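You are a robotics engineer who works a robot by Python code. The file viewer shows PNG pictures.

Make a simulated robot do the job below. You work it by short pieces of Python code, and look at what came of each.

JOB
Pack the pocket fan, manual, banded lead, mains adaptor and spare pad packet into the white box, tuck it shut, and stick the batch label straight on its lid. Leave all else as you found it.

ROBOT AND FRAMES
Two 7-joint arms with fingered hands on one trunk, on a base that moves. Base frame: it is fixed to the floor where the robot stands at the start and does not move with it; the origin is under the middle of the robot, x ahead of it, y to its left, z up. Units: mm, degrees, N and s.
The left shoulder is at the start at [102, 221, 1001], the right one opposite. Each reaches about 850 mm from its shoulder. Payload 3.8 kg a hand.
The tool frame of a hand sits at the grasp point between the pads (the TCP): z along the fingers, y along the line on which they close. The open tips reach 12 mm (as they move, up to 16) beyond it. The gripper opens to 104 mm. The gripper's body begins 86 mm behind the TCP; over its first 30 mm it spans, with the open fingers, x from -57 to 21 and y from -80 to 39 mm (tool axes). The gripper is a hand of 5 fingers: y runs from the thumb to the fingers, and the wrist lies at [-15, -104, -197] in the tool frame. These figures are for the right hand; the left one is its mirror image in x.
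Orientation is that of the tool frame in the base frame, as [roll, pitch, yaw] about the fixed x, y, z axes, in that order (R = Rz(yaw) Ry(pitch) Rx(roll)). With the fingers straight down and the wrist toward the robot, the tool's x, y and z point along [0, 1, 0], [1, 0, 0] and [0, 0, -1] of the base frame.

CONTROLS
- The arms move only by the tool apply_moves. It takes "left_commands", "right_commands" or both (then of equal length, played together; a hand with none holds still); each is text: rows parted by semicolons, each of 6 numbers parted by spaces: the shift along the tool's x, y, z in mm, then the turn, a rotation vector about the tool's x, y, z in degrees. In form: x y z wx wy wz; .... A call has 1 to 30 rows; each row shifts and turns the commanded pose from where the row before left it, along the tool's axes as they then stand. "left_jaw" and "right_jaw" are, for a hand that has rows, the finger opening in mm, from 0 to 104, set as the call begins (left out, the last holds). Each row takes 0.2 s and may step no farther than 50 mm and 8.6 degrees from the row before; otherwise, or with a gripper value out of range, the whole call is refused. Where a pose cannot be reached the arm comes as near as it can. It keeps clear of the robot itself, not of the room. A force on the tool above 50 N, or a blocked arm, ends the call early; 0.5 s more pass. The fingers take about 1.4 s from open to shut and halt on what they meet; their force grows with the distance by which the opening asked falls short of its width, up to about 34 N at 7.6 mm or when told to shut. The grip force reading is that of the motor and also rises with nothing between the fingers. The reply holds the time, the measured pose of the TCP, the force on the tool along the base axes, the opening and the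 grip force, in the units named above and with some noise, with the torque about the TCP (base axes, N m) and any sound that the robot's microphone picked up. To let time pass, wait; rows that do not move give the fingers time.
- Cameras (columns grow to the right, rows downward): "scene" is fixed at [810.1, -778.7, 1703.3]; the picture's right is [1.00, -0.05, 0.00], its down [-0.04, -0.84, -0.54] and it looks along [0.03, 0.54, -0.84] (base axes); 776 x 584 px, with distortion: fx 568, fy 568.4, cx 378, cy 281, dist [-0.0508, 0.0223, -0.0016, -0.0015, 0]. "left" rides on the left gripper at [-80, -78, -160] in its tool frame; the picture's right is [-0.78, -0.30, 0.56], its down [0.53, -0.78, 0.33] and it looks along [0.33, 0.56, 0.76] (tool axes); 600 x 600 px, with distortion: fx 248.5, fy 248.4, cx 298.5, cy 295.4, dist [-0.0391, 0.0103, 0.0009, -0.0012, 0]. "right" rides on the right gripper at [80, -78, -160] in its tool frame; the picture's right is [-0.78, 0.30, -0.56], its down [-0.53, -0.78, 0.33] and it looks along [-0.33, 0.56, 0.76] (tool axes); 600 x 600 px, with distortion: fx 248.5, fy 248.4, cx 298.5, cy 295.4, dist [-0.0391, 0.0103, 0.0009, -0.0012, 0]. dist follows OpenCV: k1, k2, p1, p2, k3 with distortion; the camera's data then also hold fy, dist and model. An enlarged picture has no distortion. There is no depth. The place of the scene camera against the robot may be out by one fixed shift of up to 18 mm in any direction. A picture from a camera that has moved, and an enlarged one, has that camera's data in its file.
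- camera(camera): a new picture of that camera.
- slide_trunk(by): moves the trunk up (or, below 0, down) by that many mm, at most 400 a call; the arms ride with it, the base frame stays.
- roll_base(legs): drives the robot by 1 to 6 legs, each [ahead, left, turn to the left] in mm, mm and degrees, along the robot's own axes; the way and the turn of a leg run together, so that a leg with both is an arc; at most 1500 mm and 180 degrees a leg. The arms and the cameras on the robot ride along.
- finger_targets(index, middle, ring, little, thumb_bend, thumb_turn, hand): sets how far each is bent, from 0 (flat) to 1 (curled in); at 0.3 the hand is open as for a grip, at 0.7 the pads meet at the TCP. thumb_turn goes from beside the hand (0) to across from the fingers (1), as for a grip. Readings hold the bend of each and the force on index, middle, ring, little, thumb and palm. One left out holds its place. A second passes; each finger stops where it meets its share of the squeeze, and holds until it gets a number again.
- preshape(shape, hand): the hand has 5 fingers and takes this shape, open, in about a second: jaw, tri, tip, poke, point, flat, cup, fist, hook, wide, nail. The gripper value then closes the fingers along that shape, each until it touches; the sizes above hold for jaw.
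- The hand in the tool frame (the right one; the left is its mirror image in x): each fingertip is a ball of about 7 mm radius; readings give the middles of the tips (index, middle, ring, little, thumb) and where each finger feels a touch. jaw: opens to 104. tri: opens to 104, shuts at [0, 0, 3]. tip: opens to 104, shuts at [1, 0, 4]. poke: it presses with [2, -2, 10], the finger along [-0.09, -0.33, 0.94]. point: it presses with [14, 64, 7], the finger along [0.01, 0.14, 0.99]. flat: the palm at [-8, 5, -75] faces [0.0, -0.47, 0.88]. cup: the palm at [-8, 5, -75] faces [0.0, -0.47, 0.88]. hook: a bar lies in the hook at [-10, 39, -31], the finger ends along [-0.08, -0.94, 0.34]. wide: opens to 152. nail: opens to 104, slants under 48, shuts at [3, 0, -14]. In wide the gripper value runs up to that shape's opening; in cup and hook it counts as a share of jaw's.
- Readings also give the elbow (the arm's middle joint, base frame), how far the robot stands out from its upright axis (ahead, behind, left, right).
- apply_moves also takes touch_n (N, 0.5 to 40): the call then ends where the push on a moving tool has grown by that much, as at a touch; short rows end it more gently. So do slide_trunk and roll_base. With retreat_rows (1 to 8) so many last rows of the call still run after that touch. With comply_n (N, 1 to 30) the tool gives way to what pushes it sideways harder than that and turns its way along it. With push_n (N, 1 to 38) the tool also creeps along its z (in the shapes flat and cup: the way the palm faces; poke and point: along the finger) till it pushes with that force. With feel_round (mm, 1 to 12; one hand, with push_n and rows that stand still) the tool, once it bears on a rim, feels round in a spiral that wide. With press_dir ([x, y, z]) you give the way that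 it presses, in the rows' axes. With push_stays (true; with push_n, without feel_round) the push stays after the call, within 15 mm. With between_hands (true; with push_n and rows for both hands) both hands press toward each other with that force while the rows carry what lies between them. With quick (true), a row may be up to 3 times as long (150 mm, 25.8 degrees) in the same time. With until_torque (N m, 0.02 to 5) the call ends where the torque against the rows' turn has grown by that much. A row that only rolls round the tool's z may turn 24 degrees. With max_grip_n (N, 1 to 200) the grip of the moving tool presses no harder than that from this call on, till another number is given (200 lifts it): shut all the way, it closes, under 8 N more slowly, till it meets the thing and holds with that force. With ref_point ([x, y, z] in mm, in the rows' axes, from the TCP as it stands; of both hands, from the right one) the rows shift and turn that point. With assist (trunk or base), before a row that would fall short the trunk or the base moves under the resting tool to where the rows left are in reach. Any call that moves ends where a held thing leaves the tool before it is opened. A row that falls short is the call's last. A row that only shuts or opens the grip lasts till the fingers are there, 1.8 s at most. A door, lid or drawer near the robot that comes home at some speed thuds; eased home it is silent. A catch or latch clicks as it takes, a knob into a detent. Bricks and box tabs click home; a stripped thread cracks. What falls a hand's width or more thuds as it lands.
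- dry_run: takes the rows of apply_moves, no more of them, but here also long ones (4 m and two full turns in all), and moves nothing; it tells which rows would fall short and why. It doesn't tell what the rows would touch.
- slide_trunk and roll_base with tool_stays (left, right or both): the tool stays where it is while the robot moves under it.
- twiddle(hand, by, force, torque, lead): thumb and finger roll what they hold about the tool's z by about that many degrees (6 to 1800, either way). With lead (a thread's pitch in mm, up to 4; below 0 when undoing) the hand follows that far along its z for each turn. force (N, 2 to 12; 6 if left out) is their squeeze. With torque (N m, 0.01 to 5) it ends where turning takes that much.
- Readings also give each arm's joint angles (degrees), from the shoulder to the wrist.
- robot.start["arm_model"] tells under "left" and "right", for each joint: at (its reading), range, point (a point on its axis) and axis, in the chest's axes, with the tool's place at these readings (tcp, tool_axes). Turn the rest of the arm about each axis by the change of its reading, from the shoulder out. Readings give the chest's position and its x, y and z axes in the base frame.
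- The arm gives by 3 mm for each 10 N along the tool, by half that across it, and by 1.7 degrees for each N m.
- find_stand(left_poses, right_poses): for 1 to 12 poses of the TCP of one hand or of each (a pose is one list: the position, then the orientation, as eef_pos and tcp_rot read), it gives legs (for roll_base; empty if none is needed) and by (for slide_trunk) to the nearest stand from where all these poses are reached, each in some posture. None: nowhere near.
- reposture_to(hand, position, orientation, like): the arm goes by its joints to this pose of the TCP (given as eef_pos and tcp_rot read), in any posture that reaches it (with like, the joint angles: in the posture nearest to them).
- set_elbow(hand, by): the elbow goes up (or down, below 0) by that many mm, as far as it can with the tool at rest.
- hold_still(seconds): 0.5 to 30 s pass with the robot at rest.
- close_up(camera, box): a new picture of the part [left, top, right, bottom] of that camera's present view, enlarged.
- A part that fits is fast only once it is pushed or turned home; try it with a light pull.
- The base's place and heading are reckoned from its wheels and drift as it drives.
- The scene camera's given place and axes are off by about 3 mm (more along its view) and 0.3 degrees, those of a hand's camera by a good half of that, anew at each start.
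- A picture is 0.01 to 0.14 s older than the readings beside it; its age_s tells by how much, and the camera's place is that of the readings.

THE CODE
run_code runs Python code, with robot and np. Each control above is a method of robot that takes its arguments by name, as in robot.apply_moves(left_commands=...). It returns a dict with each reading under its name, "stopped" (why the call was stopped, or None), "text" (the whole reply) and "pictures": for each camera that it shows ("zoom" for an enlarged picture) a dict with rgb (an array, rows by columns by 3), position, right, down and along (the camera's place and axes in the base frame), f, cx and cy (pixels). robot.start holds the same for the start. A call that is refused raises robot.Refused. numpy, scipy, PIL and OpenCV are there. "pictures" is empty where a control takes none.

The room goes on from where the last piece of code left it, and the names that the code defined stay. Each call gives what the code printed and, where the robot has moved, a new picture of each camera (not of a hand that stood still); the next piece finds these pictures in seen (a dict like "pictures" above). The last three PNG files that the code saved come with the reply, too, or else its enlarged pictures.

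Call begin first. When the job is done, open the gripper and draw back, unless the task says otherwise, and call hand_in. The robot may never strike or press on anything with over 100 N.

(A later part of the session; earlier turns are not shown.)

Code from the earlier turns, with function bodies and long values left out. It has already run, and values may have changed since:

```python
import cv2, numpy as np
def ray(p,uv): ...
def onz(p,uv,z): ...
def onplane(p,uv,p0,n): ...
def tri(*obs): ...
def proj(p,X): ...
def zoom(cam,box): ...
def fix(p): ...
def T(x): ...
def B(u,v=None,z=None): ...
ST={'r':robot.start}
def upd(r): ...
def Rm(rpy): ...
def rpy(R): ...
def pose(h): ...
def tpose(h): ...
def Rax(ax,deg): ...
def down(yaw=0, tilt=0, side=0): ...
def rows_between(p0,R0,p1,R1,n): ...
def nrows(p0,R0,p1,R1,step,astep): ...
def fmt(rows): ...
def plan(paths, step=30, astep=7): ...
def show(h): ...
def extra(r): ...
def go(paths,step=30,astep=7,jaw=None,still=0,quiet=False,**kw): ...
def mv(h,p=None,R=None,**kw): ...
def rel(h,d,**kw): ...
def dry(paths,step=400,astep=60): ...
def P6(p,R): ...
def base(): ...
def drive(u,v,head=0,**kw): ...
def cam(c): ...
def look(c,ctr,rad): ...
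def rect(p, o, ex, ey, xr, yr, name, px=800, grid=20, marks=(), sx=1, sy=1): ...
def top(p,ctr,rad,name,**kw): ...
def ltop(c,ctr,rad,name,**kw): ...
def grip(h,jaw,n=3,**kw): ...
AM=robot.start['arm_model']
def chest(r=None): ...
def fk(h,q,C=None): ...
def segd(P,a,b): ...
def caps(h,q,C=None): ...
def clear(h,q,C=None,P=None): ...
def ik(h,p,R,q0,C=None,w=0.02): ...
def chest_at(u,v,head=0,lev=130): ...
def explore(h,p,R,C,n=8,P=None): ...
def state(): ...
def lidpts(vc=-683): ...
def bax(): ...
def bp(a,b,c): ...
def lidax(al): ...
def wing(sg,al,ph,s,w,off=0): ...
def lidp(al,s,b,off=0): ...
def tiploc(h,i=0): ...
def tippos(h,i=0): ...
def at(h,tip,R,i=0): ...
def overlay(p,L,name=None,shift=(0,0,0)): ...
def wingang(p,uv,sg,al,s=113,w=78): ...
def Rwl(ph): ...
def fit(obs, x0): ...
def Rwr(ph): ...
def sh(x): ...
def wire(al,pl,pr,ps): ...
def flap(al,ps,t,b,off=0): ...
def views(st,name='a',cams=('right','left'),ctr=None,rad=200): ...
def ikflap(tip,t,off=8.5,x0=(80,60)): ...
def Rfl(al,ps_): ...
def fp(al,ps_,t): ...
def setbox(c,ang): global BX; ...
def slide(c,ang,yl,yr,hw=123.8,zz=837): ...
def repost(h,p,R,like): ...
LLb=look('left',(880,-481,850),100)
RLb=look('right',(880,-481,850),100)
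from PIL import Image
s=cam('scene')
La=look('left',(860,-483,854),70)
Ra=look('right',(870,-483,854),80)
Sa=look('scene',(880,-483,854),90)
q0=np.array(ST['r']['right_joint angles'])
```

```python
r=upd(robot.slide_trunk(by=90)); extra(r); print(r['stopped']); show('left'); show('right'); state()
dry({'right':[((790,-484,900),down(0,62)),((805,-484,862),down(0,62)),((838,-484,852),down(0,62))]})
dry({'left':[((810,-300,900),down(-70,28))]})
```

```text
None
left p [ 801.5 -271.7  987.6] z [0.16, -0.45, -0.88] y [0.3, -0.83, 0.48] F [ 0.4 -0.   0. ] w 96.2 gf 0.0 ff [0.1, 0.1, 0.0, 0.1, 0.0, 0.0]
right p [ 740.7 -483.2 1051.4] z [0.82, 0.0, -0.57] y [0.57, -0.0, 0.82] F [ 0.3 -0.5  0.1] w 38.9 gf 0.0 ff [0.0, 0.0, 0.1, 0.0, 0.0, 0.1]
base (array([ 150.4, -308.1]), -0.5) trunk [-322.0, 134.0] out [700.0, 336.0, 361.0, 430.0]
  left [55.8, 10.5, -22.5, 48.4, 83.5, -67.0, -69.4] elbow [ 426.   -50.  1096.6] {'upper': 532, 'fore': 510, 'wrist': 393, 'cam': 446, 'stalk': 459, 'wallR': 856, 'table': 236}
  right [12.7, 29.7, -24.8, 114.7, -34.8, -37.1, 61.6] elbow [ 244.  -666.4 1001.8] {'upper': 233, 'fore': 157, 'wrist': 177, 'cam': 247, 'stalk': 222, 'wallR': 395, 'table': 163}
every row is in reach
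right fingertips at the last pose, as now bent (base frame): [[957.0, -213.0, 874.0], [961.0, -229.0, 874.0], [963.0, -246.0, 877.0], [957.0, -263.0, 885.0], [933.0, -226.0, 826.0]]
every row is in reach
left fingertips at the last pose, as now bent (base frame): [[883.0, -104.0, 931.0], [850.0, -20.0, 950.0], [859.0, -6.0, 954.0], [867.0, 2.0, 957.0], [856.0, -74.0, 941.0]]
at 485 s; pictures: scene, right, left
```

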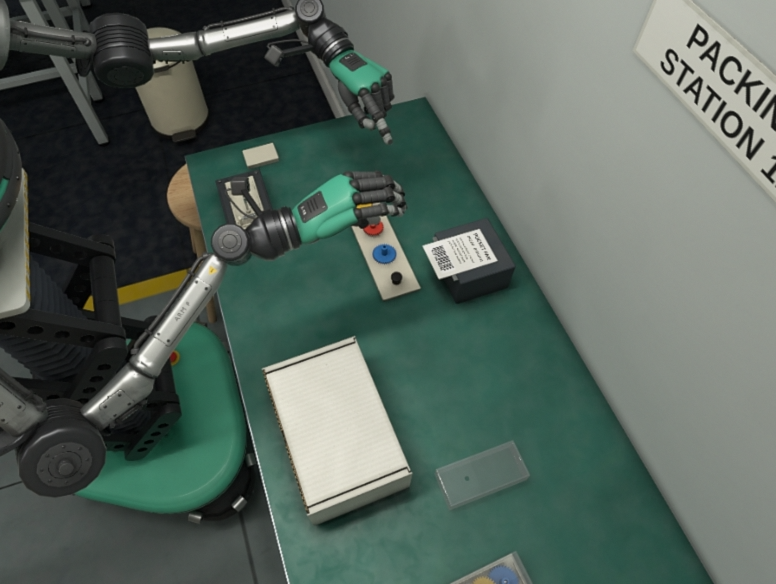

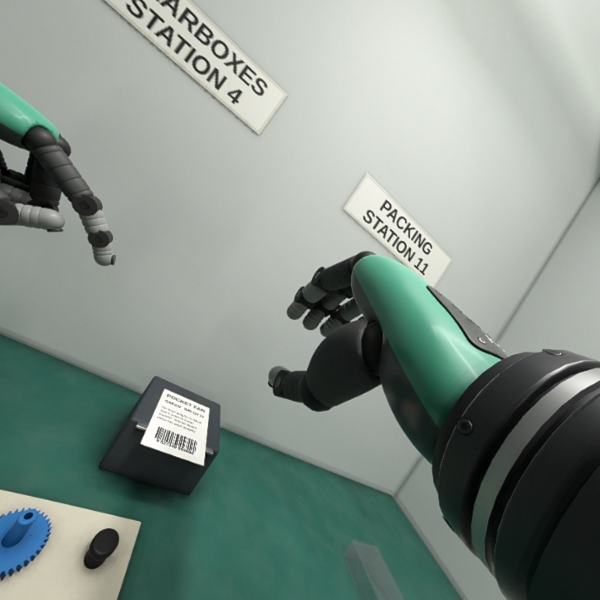

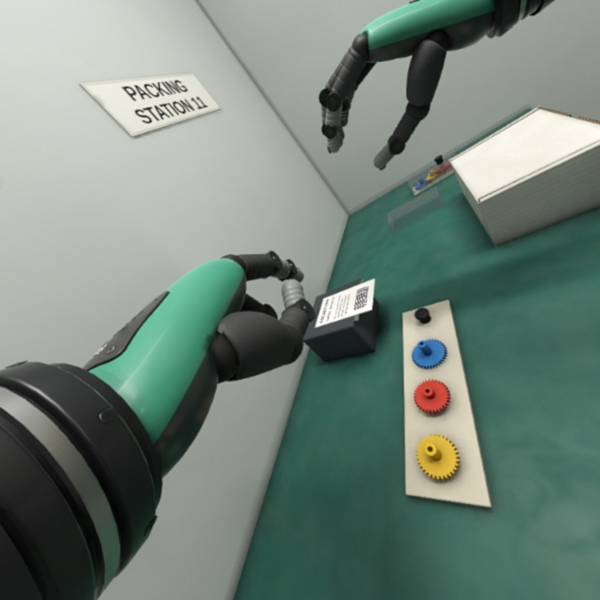

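```python
go({'right':[((800,-484,900),down(0,62))],'left':[((830,-290,895),down(-70,28))]},step=25,jaw={'right':22})
state(); print(ST['r']['right_fingertips'])
La=look('left',(810,-483,860),100); Image.fromarray(La['rgb']).save('a.png')
```

```text
right p [ 782.6 -486.6  943.4] z [0.87, -0.01, -0.5] y [0.5, 0.0, 0.87] F [0.1 0.6 0.2] w 21.2 gf 0.0 ff [0.1, 0.0, 0.0, 0.0, 0.1, 0.1]
left p [ 818.9 -282.9  928.6] z [0.16, -0.44, -0.88] y [0.3, -0.83, 0.47] F [-0.2 -0.1  0.2] w 96.2 gf 0.0 ff [0.0, 0.0, 0.0, 0.1, 0.0, 0.0]
base (array([ 150.4, -308.1]), -0.5) trunk [-322.0, 134.0] out [718.0, 336.0, 361.0, 346.0]
  left [68.4, 1.0, -17.4, 12.5, 84.7, -63.9, -92.3] elbow [ 458.3  -94.9 1153.3] {'upper': 512, 'fore': 479, 'wrist': 365, 'cam': 410, 'stalk': 423, 'wallR': 843, 'table': 177}
  right [11.0, 13.4, -18.5, 88.4, -91.9, -17.9, 105.4] elbow [ 240.1 -587.4  967.5] {'upper': 221, 'fore': 66, 'wrist': 68, 'cam': 167, 'stalk': 119, 'wallR': 469, 'table': 123}
[[6.5, 18.3, 4.1], [-10.3, 16.9, 4.3], [-28.4, 18.3, 0.4], [-44.0, 21.4, -12.2], [0.3, -19.7, 3.5]]
at 487 s; pictures: scene, right, left, a.png
```

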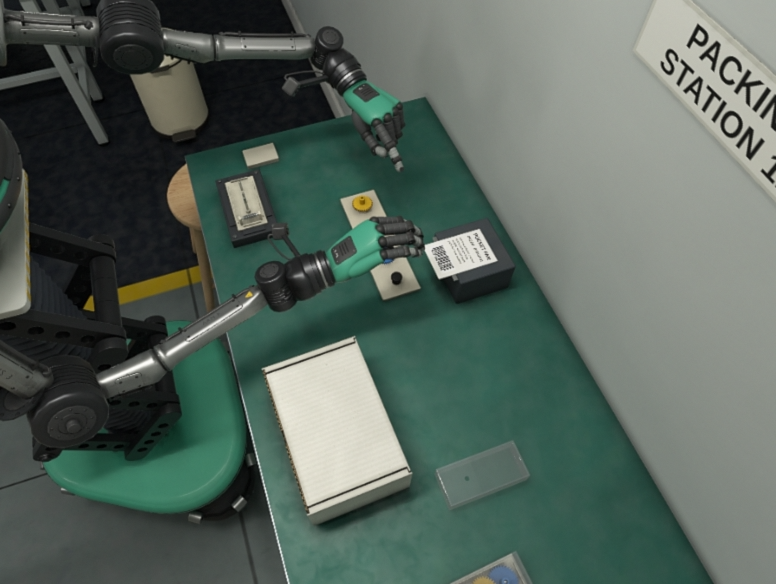

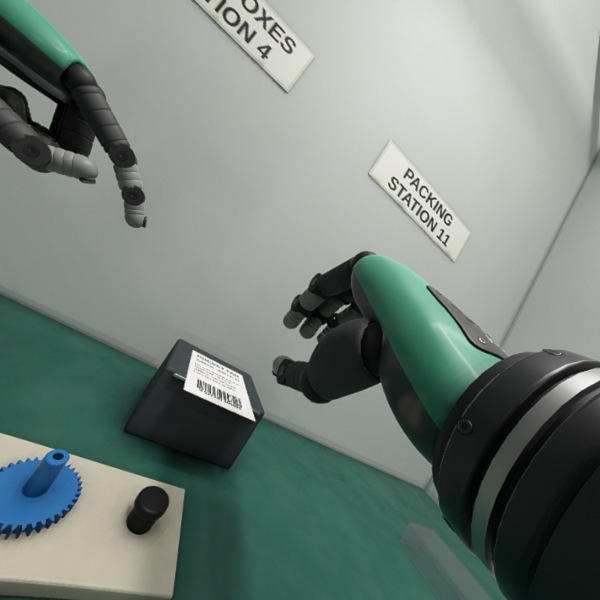

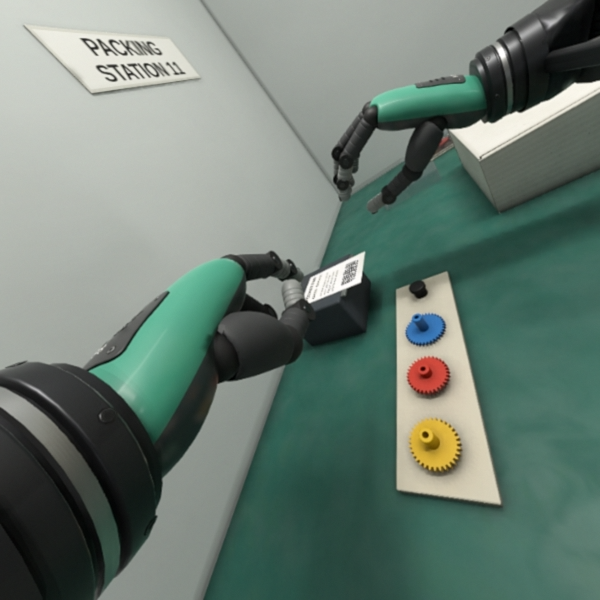

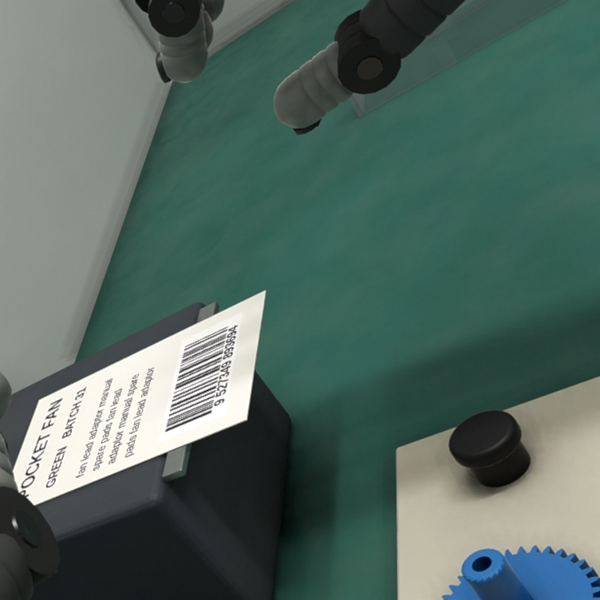

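```python
mv('left',(770,-300,940),down(-70,35))
mv('right',(800,-484,895),down(0,62),step=20)
state()
```

```text
left p [ 771.4 -299.6  940. ] z [0.2, -0.53, -0.82] y [0.28, -0.77, 0.57] F [-0.1 -0.2  0.9] w 96.2 gf 0.1 ff [0.0, 0.0, 0.0, 0.0, 0.0, 0.0]
right p [ 798.5 -483.7  896.1] z [0.88, 0.0, -0.47] y [0.47, -0.0, 0.88] F [-0.4  0.1  0.4] w 21.2 gf 0.0 ff [0.0, 0.0, 0.0, 0.0, 0.0, 0.1]
base (array([ 150.5, -308.1]), -0.5) trunk [-322.0, 134.0] out [670.0, 336.0, 361.0, 370.0]
  left [44.3, 9.3, -20.1, 56.0, 86.7, -61.7, -75.1] elbow [ 395.   -52.8 1049. ] {'upper': 516, 'fore': 464, 'wrist': 342, 'cam': 401, 'stalk': 414, 'wallR': 835, 'table': 182}
  right [18.9, 17.7, -30.7, 72.9, -107.1, -29.5, 131.2] elbow [ 276.2 -606.5  984.7] {'upper': 196, 'fore': 34, 'wrist': 40, 'cam': 152, 'stalk': 91, 'wallR': 454, 'table': 68}
at 489 s; pictures: scene, right, left
```

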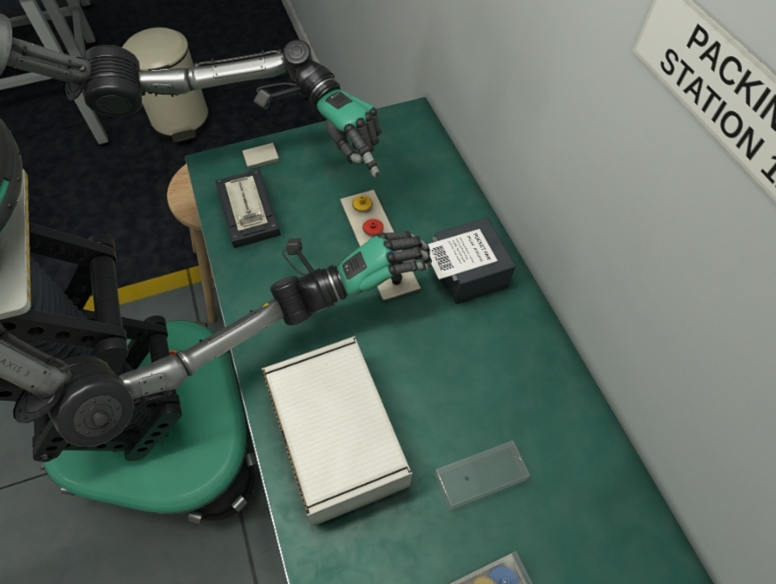

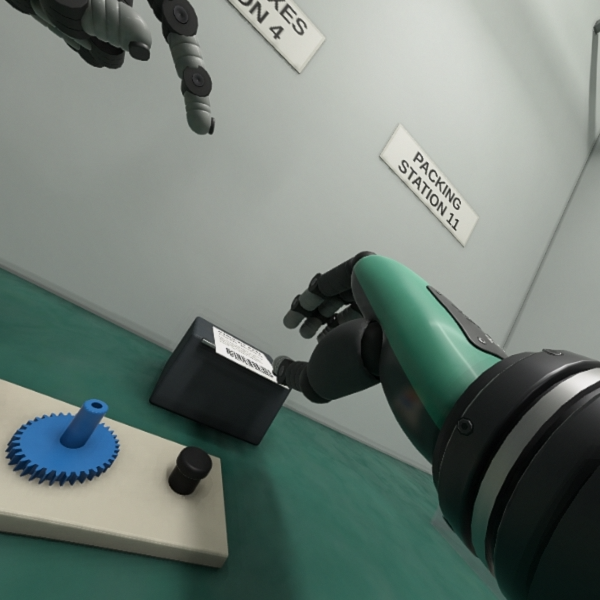

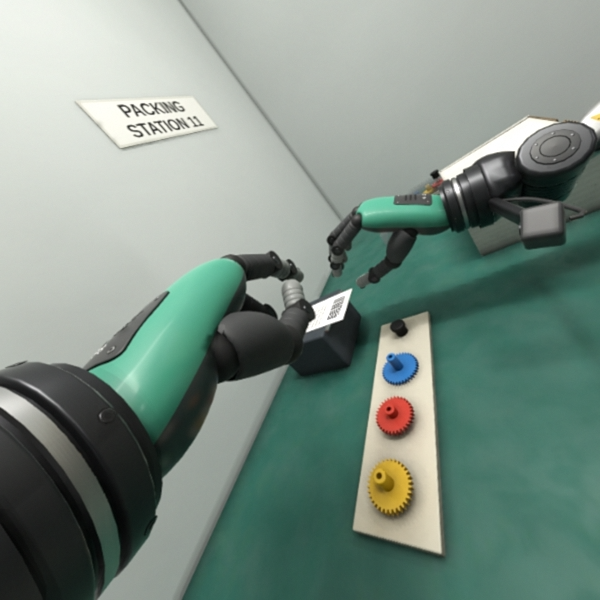

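```python
mv('right',(812,-484,855),down(0,62),step=10,touch_n=4)
state()
La=look('left',(815,-483,850),80); Image.fromarray(La['rgb']).save('a.png')
Ra=look('right',(830,-483,850),70); Image.fromarray(Ra['rgb']).save('b.png')
```

```text
right p [ 814.4 -482.5  855. ] z [0.89, -0.0, -0.46] y [0.46, -0.0, 0.89] F [-1.  -0.8  0. ] w 21.2 gf 0.0 ff [0.1, 0.1, 0.1, 0.0, 0.0, 0.0]
base (array([ 150.5, -308.1]), -0.5) trunk [-322.0, 134.0] out [685.0, 336.0, 361.0, 361.0]
  left [44.3, 9.3, -20.1, 56.0, 86.7, -61.7, -75.1] elbow [ 395.   -52.8 1049. ] {'upper': 516, 'fore': 464, 'wrist': 343, 'cam': 401, 'stalk': 414, 'wallR': 835, 'table': 182}
  right [26.3, 16.1, -39.0, 56.8, -113.6, -37.2, 144.7] elbow [ 309.8 -594.3  999. ] {'upper': 174, 'fore': 21, 'wrist': 33, 'cam': 149, 'stalk': 82, 'wallR': 465, 'table': 25}
at 491 s; pictures: scene, right, a.png, b.png
```

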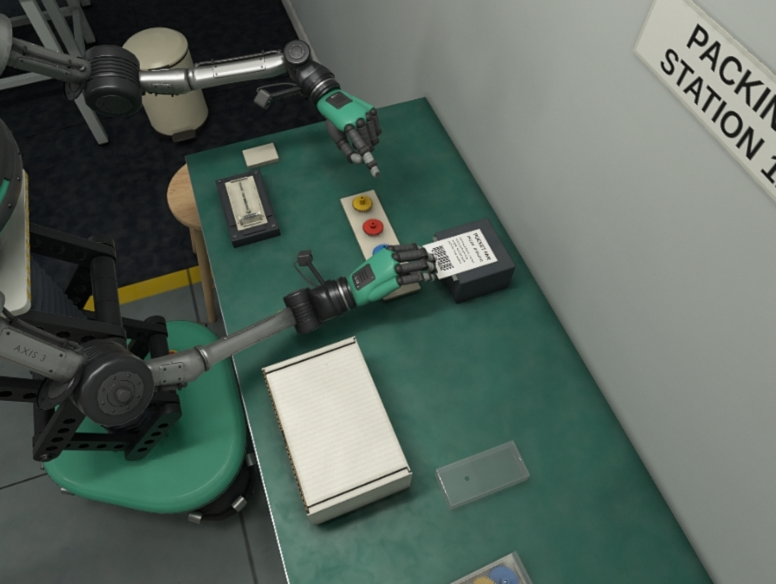

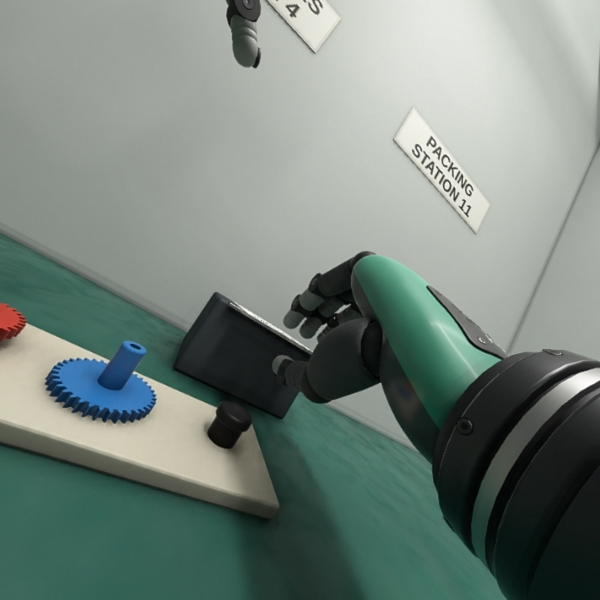

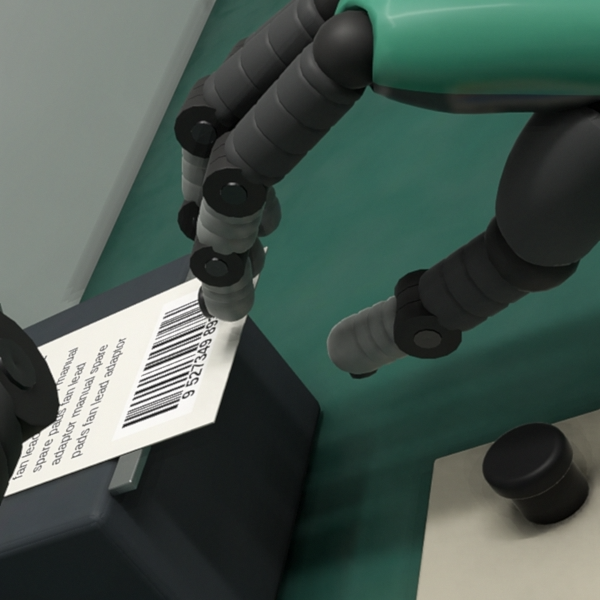

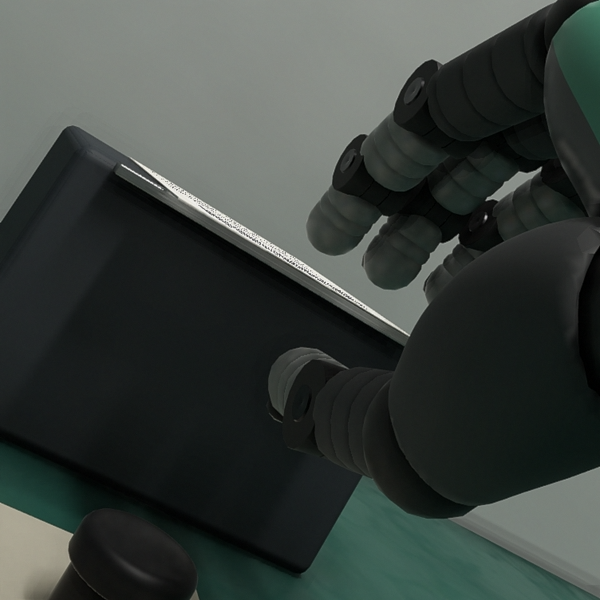

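```python
mv('right',(842,-481.5,854.5),down(0,62.5),step=6,touch_n=3)
state()
La=look('left',(845,-483,850),60); Image.fromarray(La['rgb']).save('a.png')
Ra=look('right',(845,-483,850),55); Image.fromarray(Ra['rgb']).save('b.png')
```

```text
right p [ 840.8 -481.6  854.5] z [0.89, 0.01, -0.46] y [0.46, 0.0, 0.89] F [-0.1 -1.4 -1. ] w 21.2 gf 0.1 ff [0.0, 0.0, 0.0, 0.0, 0.0, 0.0]
base (array([ 150.5, -308.1]), -0.5) trunk [-322.0, 134.0] out [712.0, 336.0, 361.0, 345.0]
  left [44.3, 9.3, -20.1, 56.0, 86.7, -61.7, -75.1] elbow [ 395.   -52.8 1049. ] {'upper': 516, 'fore': 464, 'wrist': 343, 'cam': 401, 'stalk': 414, 'wallR': 835, 'table': 182}
  right [33.4, 13.4, -42.6, 46.0, -115.8, -38.4, 151.2] elbow [ 341.4 -579.7 1011.4] {'upper': 159, 'fore': 26, 'wrist': 33, 'cam': 149, 'stalk': 82, 'wallR': 480, 'table': 25}
at 493 s; pictures: scene, right, a.png, b.png
```

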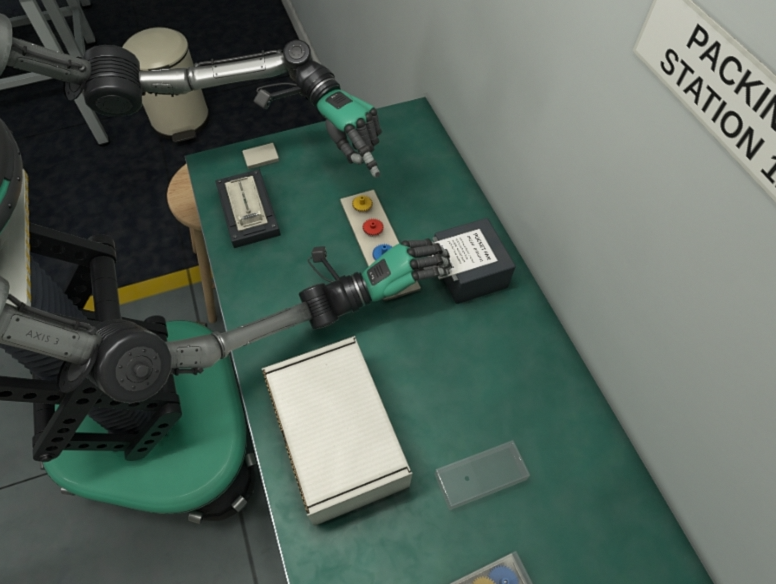

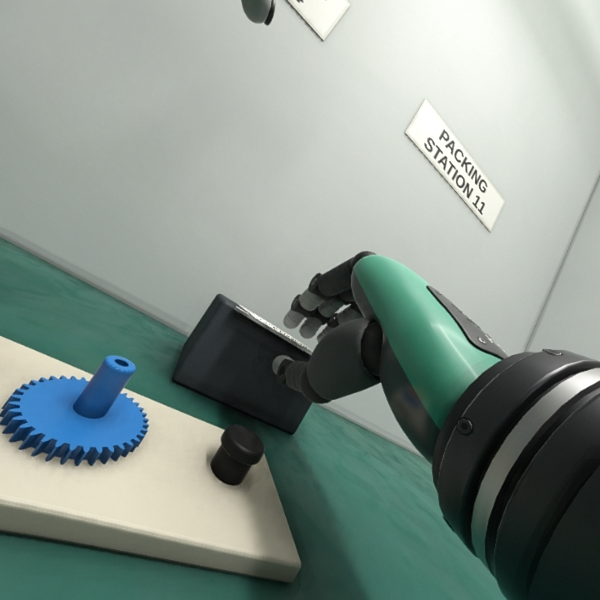

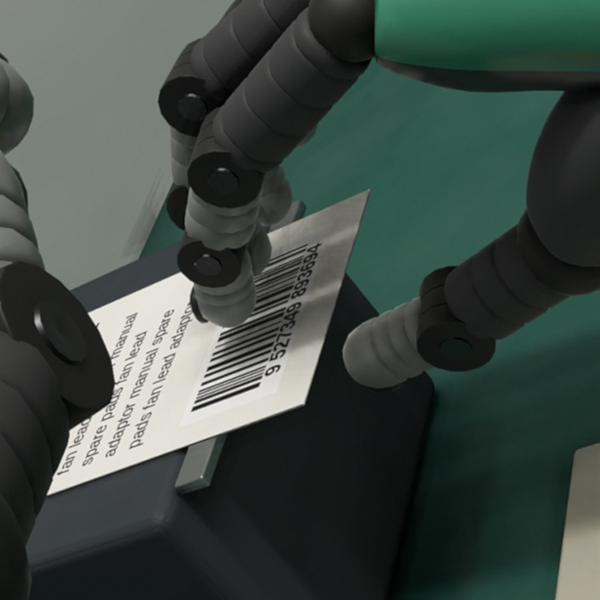

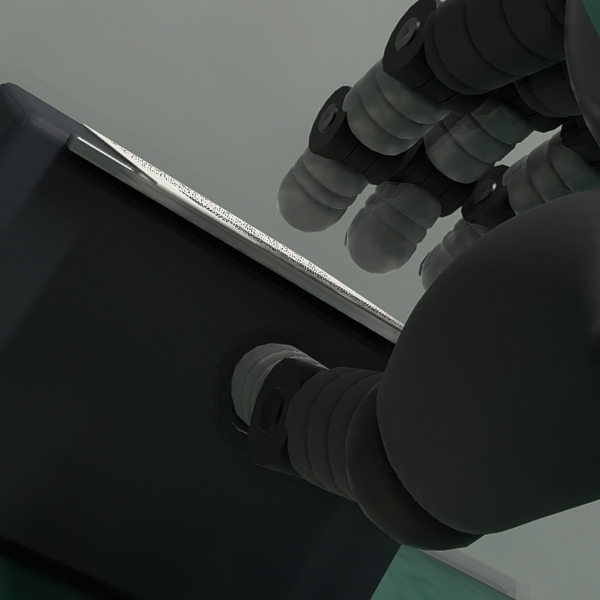

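```python
mv('right',(844,-481.5,855),down(0,62.5),step=4,touch_n=3)
r=grip('right',0,n=3,max_grip_n=12)
print(r['text'])
La=look('left',(860,-483,850),75); Image.fromarray(La['rgb']).save('a.png')
Ra=look('right',(845,-483,850),55); Image.fromarray(Ra['rgb']).save('b.png')
Sa=look('scene',(880,-483,854),90); Image.fromarray(Sa['rgb']).save('c.png')
```

```text
right p [ 845.1 -482.9  855. ] z [0.89, -0.0, -0.46] y [0.46, -0.0, 0.89] F [ 0.8 -0.2  0.8] w 21.2 gf 0.0 ff [0.1, 0.0, 0.0, 0.0, 0.0, 0.0]
right p [ 844.6 -482.3  855.2] z [0.89, -0.0, -0.46] y [0.46, 0.0, 0.89] F [-0.4  0.2  3.1] w 1.6 gf 12.0 ff [5.0, 2.9, 3.6, 0.1, 8.8, 0.0]
  tips [[5.5, 5.8, 4.3], [-10.5, 7.5, 4.2], [-28.0, 5.5, 1.4], [-43.1, 4.1, -11.7], [0.9, -7.7, 1.8]] touch [[6.4, 3.2, 6.1], [-12.0, 4.3, 8.2], [-27.7, 0.6, 4.2], None, [1.1, -5.1, -7.8]] None
time_s: 495.0
left_eef_pos: [824.9, -64.5, 940.1]
left_tcp_rot: [145.5, -0.2, 36.9]
left_contact_force: [0.1, 0.3, 0.0]
left_mean force: [-0.17, 0.06, -0.16]
left_wrist_torque: [0.01, -0.02, -0.02]
left_gripper_width: 96.2
left_finger_force: 0.1
left_shape: point
left_bend: [0.29, 1.0, 1.0, 1.0, 1.0, 0.87]
left_finger forces: [0.0, 0.0, 0.0, 0.0, 0.0, 0.1]
left_fingertips: [[-13.8, 61.7, -0.3], [9.4, -6.3, -57.4], [24.7, -10.1, -62.9], [36.1, -9.5, -67.2], [-17.9, 30.9, -27.4]]
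left_joint angles: [44.3, 9.2, -20.1, 56.0, 86.7, -61.7, -75.1]
left_elbow: [393.0, 62.0, 1050.1]
right_eef_pos: [948.0, -217.6, 855.2]
right_tcp_rot: [117.2, 0.2, 106.7]
right_contact_force: [-0.5, 0.1, 3.1]
right_mean force: [0.4, -0.01, 1.83]
right_wrist_torque: [-0.08, -0.17, 0.03]
right_gripper_width: 1.6
right_finger_force: 12.0
right_shape: jaw
right_bend: [0.7, 0.69, 0.7, 0.71, 0.71, 1.0]
right_finger forces: [5.0, 2.9, 3.6, 0.1, 8.8, 0.0]
right_fingertips: [[5.5, 5.8, 4.3], [-10.5, 7.5, 4.2], [-28.0, 5.5, 1.4], [-43.1, 4.1, -11.7], [0.9, -7.7, 1.8]]
right_touch: [[6.4, 3.2, 6.1], [-12.0, 4.3, 8.2], [-27.7, 0.6, 4.2], -, [1.1, -5.1, -7.8]]
right_joint angles: [34.4, 12.6, -42.9, 44.2, -116.2, -39.3, 151.4]
right_elbow: [497.4, -449.1, 1013.4]
right joints allow a turn about the tool's z of: [210.0, -130.0]
trunk travel left (down, up): [-322.0, 134.0]
robot x, y, heading: [233.1, -251.5, 16.3]
stands out: [710.0, 336.0, 361.0, 341.0]
chest position: [220.4, -256.4, 1250.1]
chest axes: [[0.9585, 0.2809, -0.0496], [-0.2812, 0.9596, 0.0], [0.0476, 0.014, 0.9988]]
at 495 s; pictures: scene, right, a.png, b.png, c.png
```

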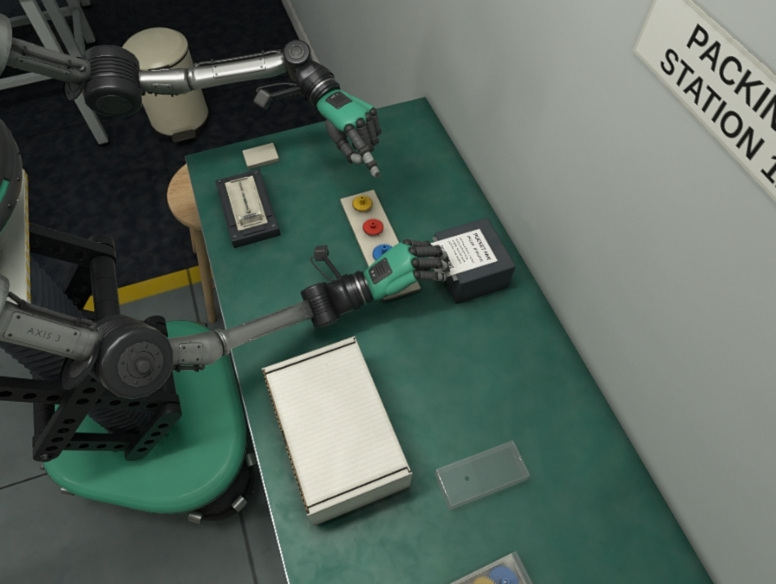

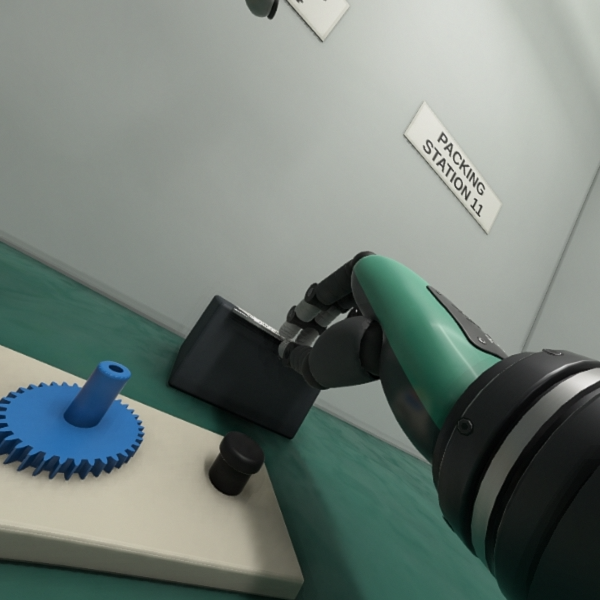

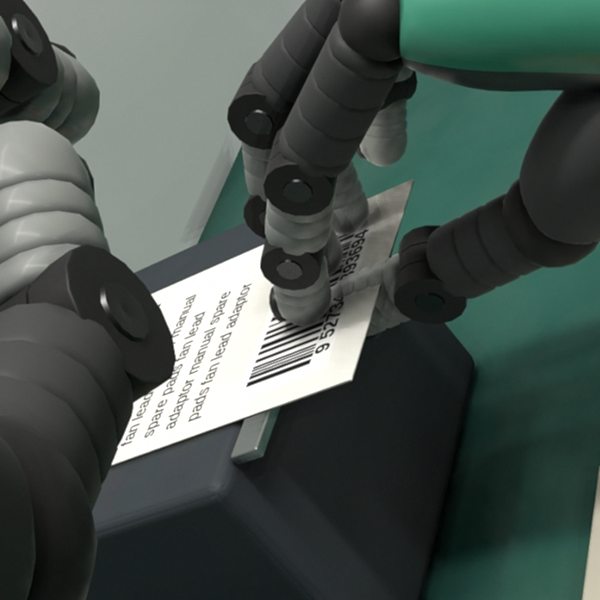

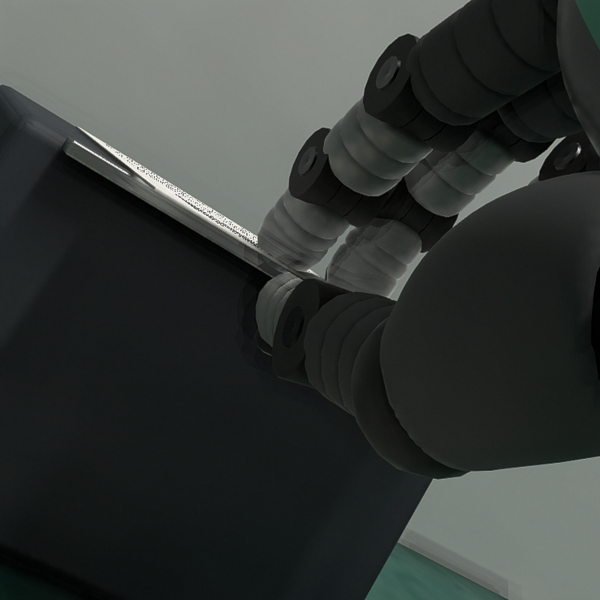

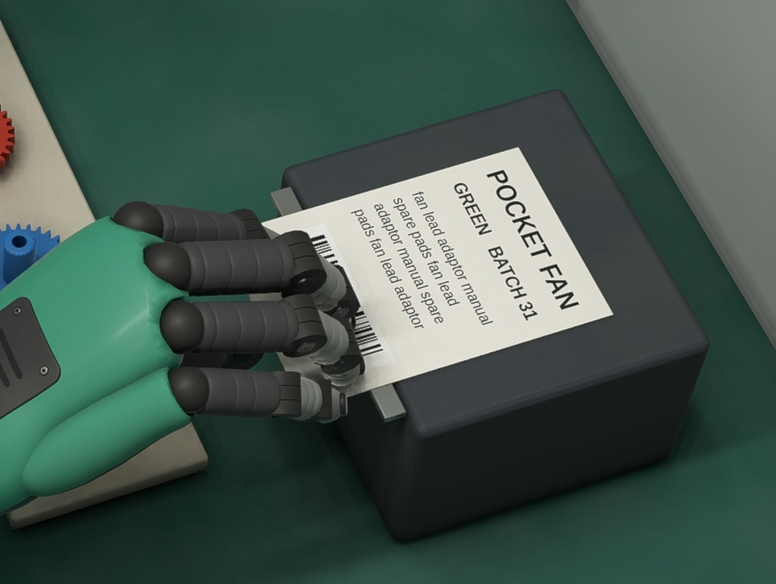

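```python
r=grip('right',22,n=2)
mv('right',(812,-482,858),down(0,62.5),step=8,touch_n=4)
mv('right',(800,-482,915),down(0,62.5),step=15)
r=upd(robot.preshape(shape='tri',hand='right')); print(r['right_fingertips'],r['right_gripper_width'])
r=grip('right',0,n=2)
Ra=look('right',tpose('right')[0],55); Image.fromarray(Ra['rgb']).save('b.png')
La=look('left',tpose('right')[0],75); Image.fromarray(La['rgb']).save('a.png')
r=grip('right',22,n=2)
Sa=look('scene',(880,-483,854),90); Image.fromarray(Sa['rgb']).save('c.png')
```

```text
right p [ 845.1 -482.7  854.4] z [0.89, -0.01, -0.46] y [0.46, -0.0, 0.89] F [ 0.2 -0.2  0.7] w 22.4 gf 0.1 ff [0.0, 0.1, 0.0, 0.1, 0.0, 0.0]
  tips [[6.0, 17.6, 4.2], [-11.4, 18.1, 5.1], [-27.5, 18.8, -0.4], [-41.8, 20.5, -12.7], [-1.2, -19.4, 3.4]] touch None None
right p [ 811.5 -482.5  857.8] z [0.89, -0.01, -0.46] y [0.46, -0.0, 0.89] F [ 0.5  0.3 -1.2] w 22.4 gf 0.1 ff [0.0, 0.0, 0.0, 0.1, 0.1, 0.0]
right p [ 801.5 -480.8  913.9] z [0.89, 0.0, -0.46] y [0.46, 0.0, 0.89] F [-0.8  0.5  0.3] w 22.4 gf 0.1 ff [0.0, 0.0, 0.0, 0.1, 0.1, 0.1]
[[7.4, 58.9, 2.9], [-8.4, 57.4, 4.5], [-25.0, -8.1, -50.8], [-35.8, -9.5, -56.6], [0.7, -59.5, 1.5]] 98.1
right p [ 801.5 -480.7  913.9] z [0.89, 0.01, -0.46] y [0.46, 0.0, 0.89] F [1.  1.2 0. ] w 0.2 gf 12.3 ff [0.1, 0.0, 0.0, 0.0, 0.0, 0.1]
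  tips [[9.6, 2.2, 4.6], [-9.3, 1.7, 3.0], [-23.5, -6.5, -58.7], [-36.0, -7.8, -64.4], [0.0, -3.9, 1.9]] touch None None
right p [ 801.5 -480.7  913.9] z [0.89, 0.0, -0.46] y [0.46, 0.0, 0.89] F [ 0.9  0.6 -0.4] w 21.5 gf 0.0 ff [0.0, 0.1, 0.0, 0.1, 0.0, 0.0]
  tips [[8.9, 17.9, 4.0], [-8.8, 18.4, 4.0], [-25.8, -7.6, -55.2], [-35.8, -7.8, -62.6], [-0.3, -18.4, 3.3]] touch None None
at 507 s; pictures: scene, right, b.png, a.png, c.png
```

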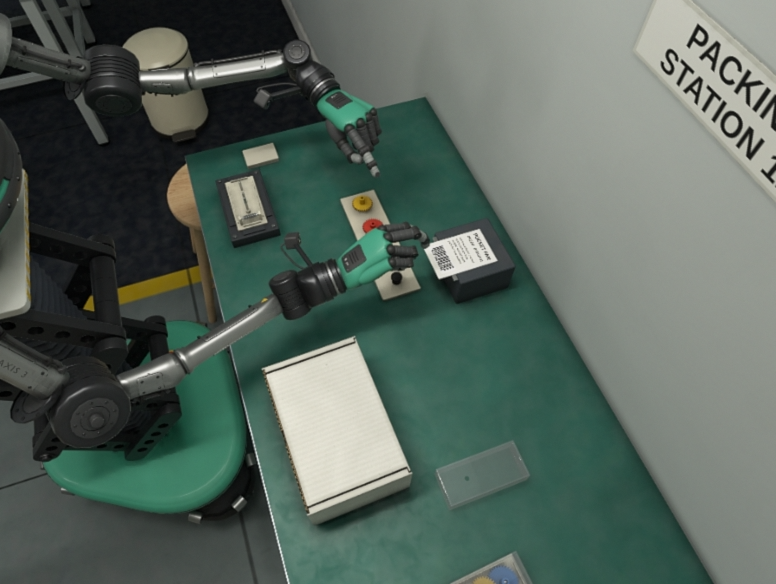

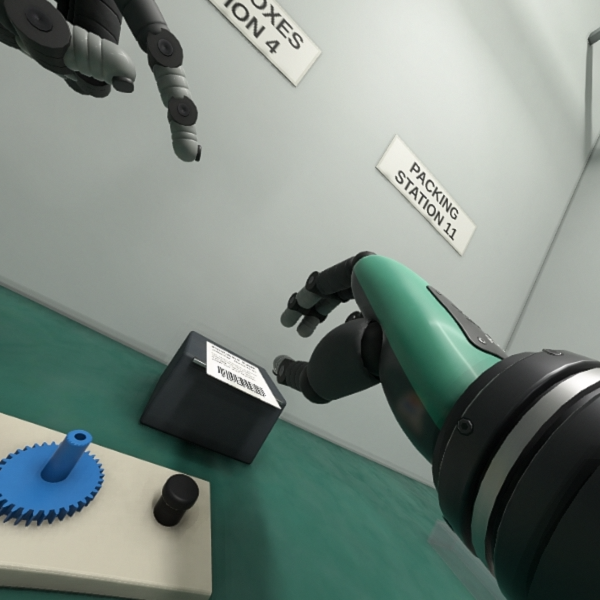

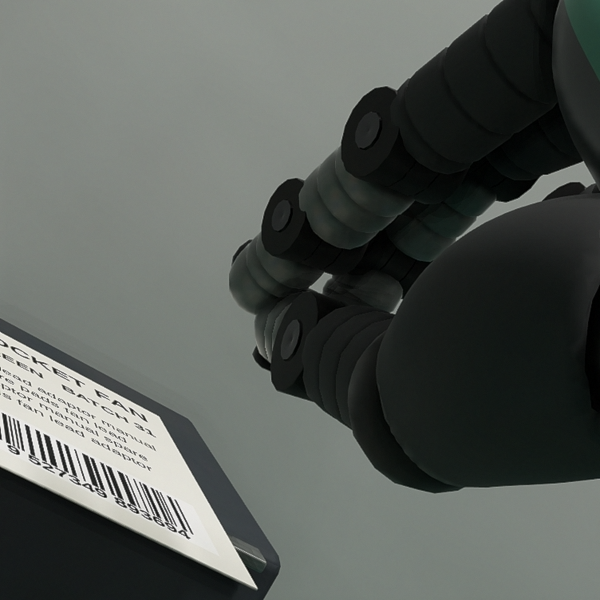

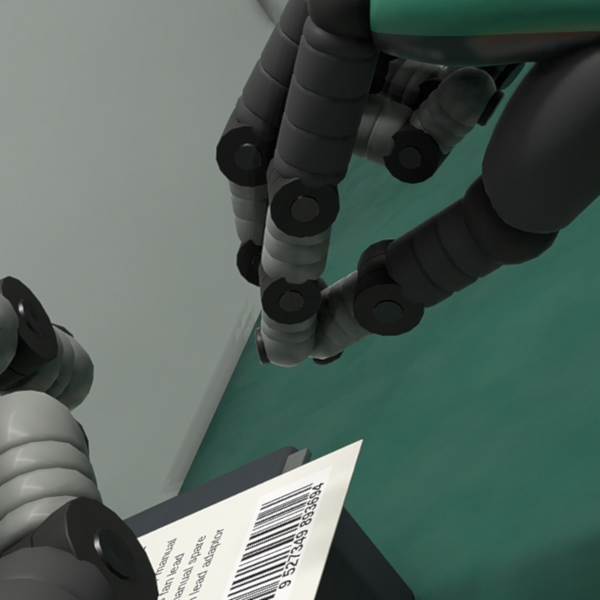

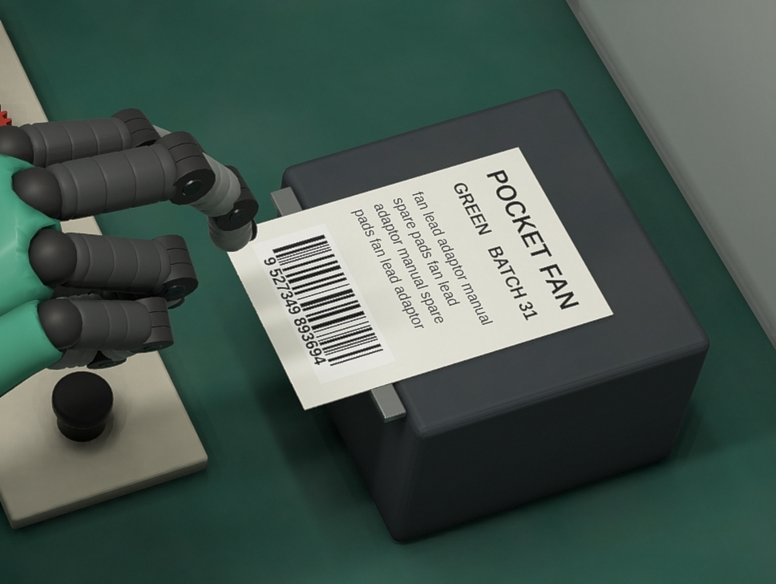

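```python
mv('right',(812,-482.5,857),down(0,63),step=12,touch_n=4)
mv('right',(844,-482.7,855.5),down(0,63),step=6,touch_n=3)
state()
r=grip('right',0,n=3,max_grip_n=12)
print(r['right_mean force'],r['right_wrist_torque'])
La=look('left',(860,-483,850),75); Image.fromarray(La['rgb']).save('a.png')
Sa=look('scene',(880,-483,854),90); Image.fromarray(Sa['rgb']).save('c.png')
```

```text
right p [ 812.3 -482.5  858.5] z [0.89, 0.0, -0.46] y [0.46, 0.01, 0.89] F [ 0.1 -0.1 -0.4] w 21.5 gf 0.0 ff [0.0, 0.0, 0.0, 0.0, 0.1, 0.0]
right p [ 843.  -483.4  857.5] z [0.89, 0.0, -0.45] y [0.45, -0.01, 0.89] F [-0.3  0.1 -0.5] w 21.5 gf 0.1 ff [0.0, 0.0, 0.1, 0.1, 0.0, 0.0]
base (array([ 150.5, -308.1]), -0.5) trunk [-322.0, 134.0] out [713.0, 336.0, 361.0, 342.0]
  left [44.3, 9.2, -20.1, 55.8, 86.7, -61.7, -75.2] elbow [ 392.3  -54.1 1047.7] {'upper': 516, 'fore': 464, 'wrist': 343, 'cam': 401, 'stalk': 414, 'wallR': 835, 'table': 182}
  right [34.2, 12.9, -43.2, 44.1, -116.4, -40.1, 152.5] elbow [ 344.1 -578.  1012.5] {'upper': 158, 'fore': 27, 'wrist': 33, 'cam': 148, 'stalk': 82, 'wallR': 483, 'table': 24}
right p [ 842.5 -483.5  857.1] z [0.89, 0.0, -0.45] y [0.45, -0.0, 0.89] F [-1.2 -1.5  2.3] w 1.1 gf 11.4 ff [5.8, 8.5, 0.1, 0.0, 12.0, 0.0]
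  tips [[8.7, 6.0, 3.0], [-9.3, 7.0, 4.4], [-23.8, -8.7, -62.3], [-35.7, -7.3, -68.0], [0.7, -6.7, 2.1]] touch [[9.1, 2.2, 5.2], [-4.8, 3.8, 10.2], None, None, [0.0, -4.6, -6.0]] None
[0.35, 0.03, 1.37] [0.04, -0.21, -0.02]
at 513 s; pictures: scene, right, a.png, c.png
```

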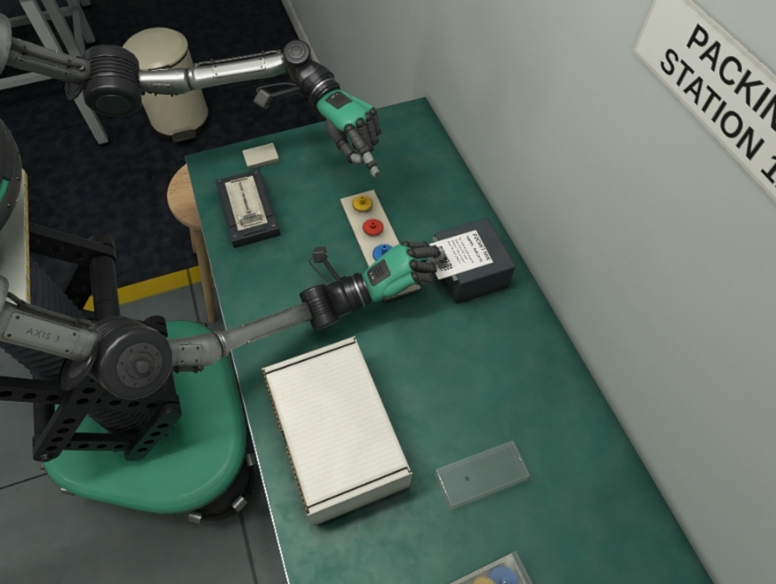

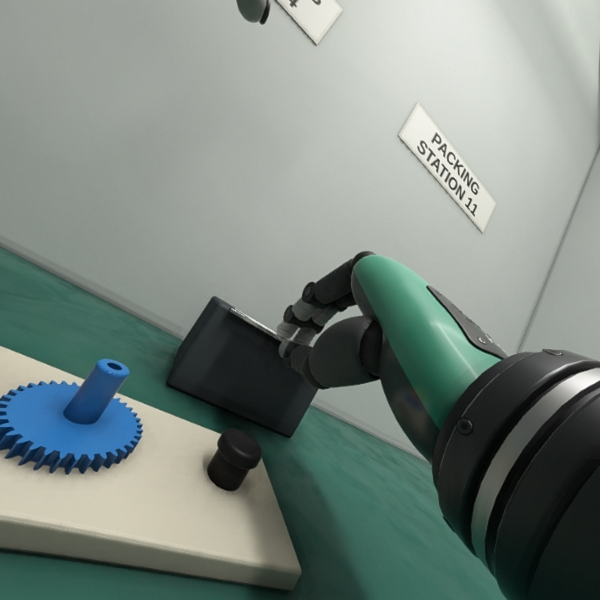

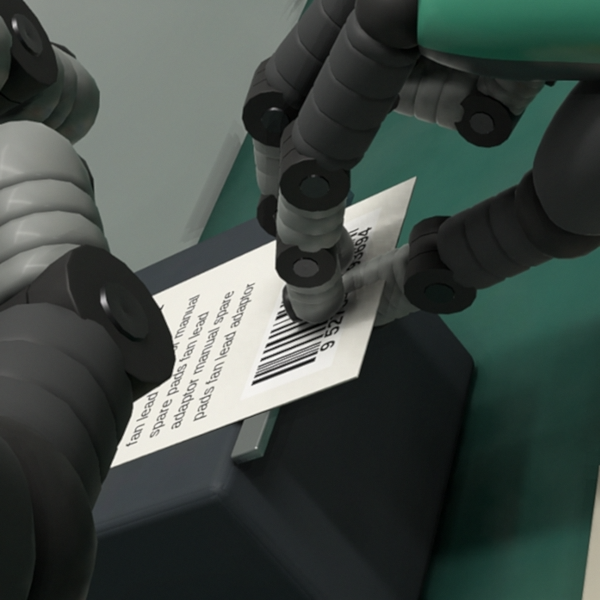

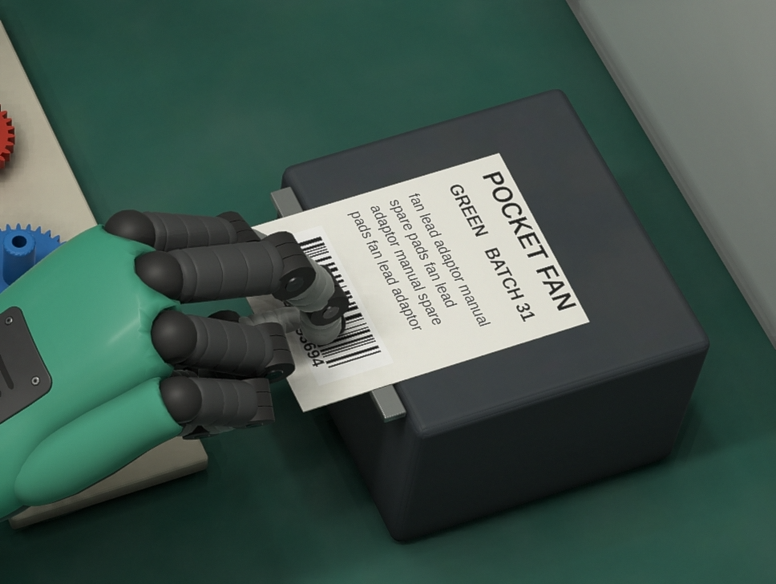

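```python
r=mv('right',(838,-483.5,875),down(0,63),step=4)
print(r['right_fingertips'],r['right_touch'],r['right_wrist_torque'])
La=look('left',(880,-483,860),90); Image.fromarray(La['rgb']).save('a.png')
Sa=look('scene',(880,-483,854),90); Image.fromarray(Sa['rgb']).save('c.png')
Ra=look('right',(880,-483,860),80); Image.fromarray(Ra['rgb']).save('b.png')
```

```text
right p [ 837.4 -483.1  873.2] z [0.89, -0.01, -0.46] y [0.46, -0.0, 0.89] F [-0.1  0.3 -0.2] w 1.0 gf 11.9 ff [4.6, 4.9, 0.0, 0.0, 8.9, 0.0]
[[9.6, 4.9, 2.7], [-9.0, 5.8, 2.8], [-25.6, -4.9, -64.8], [-37.1, -5.9, -70.5], [0.7, -6.7, 2.1]] [[7.4, 0.9, 5.4], [-7.9, 0.5, 6.0], None, None, [0.7, -0.6, 1.4]] [0.0, -0.02, 0.02]
at 515 s; pictures: scene, right, a.png, c.png, b.png
```

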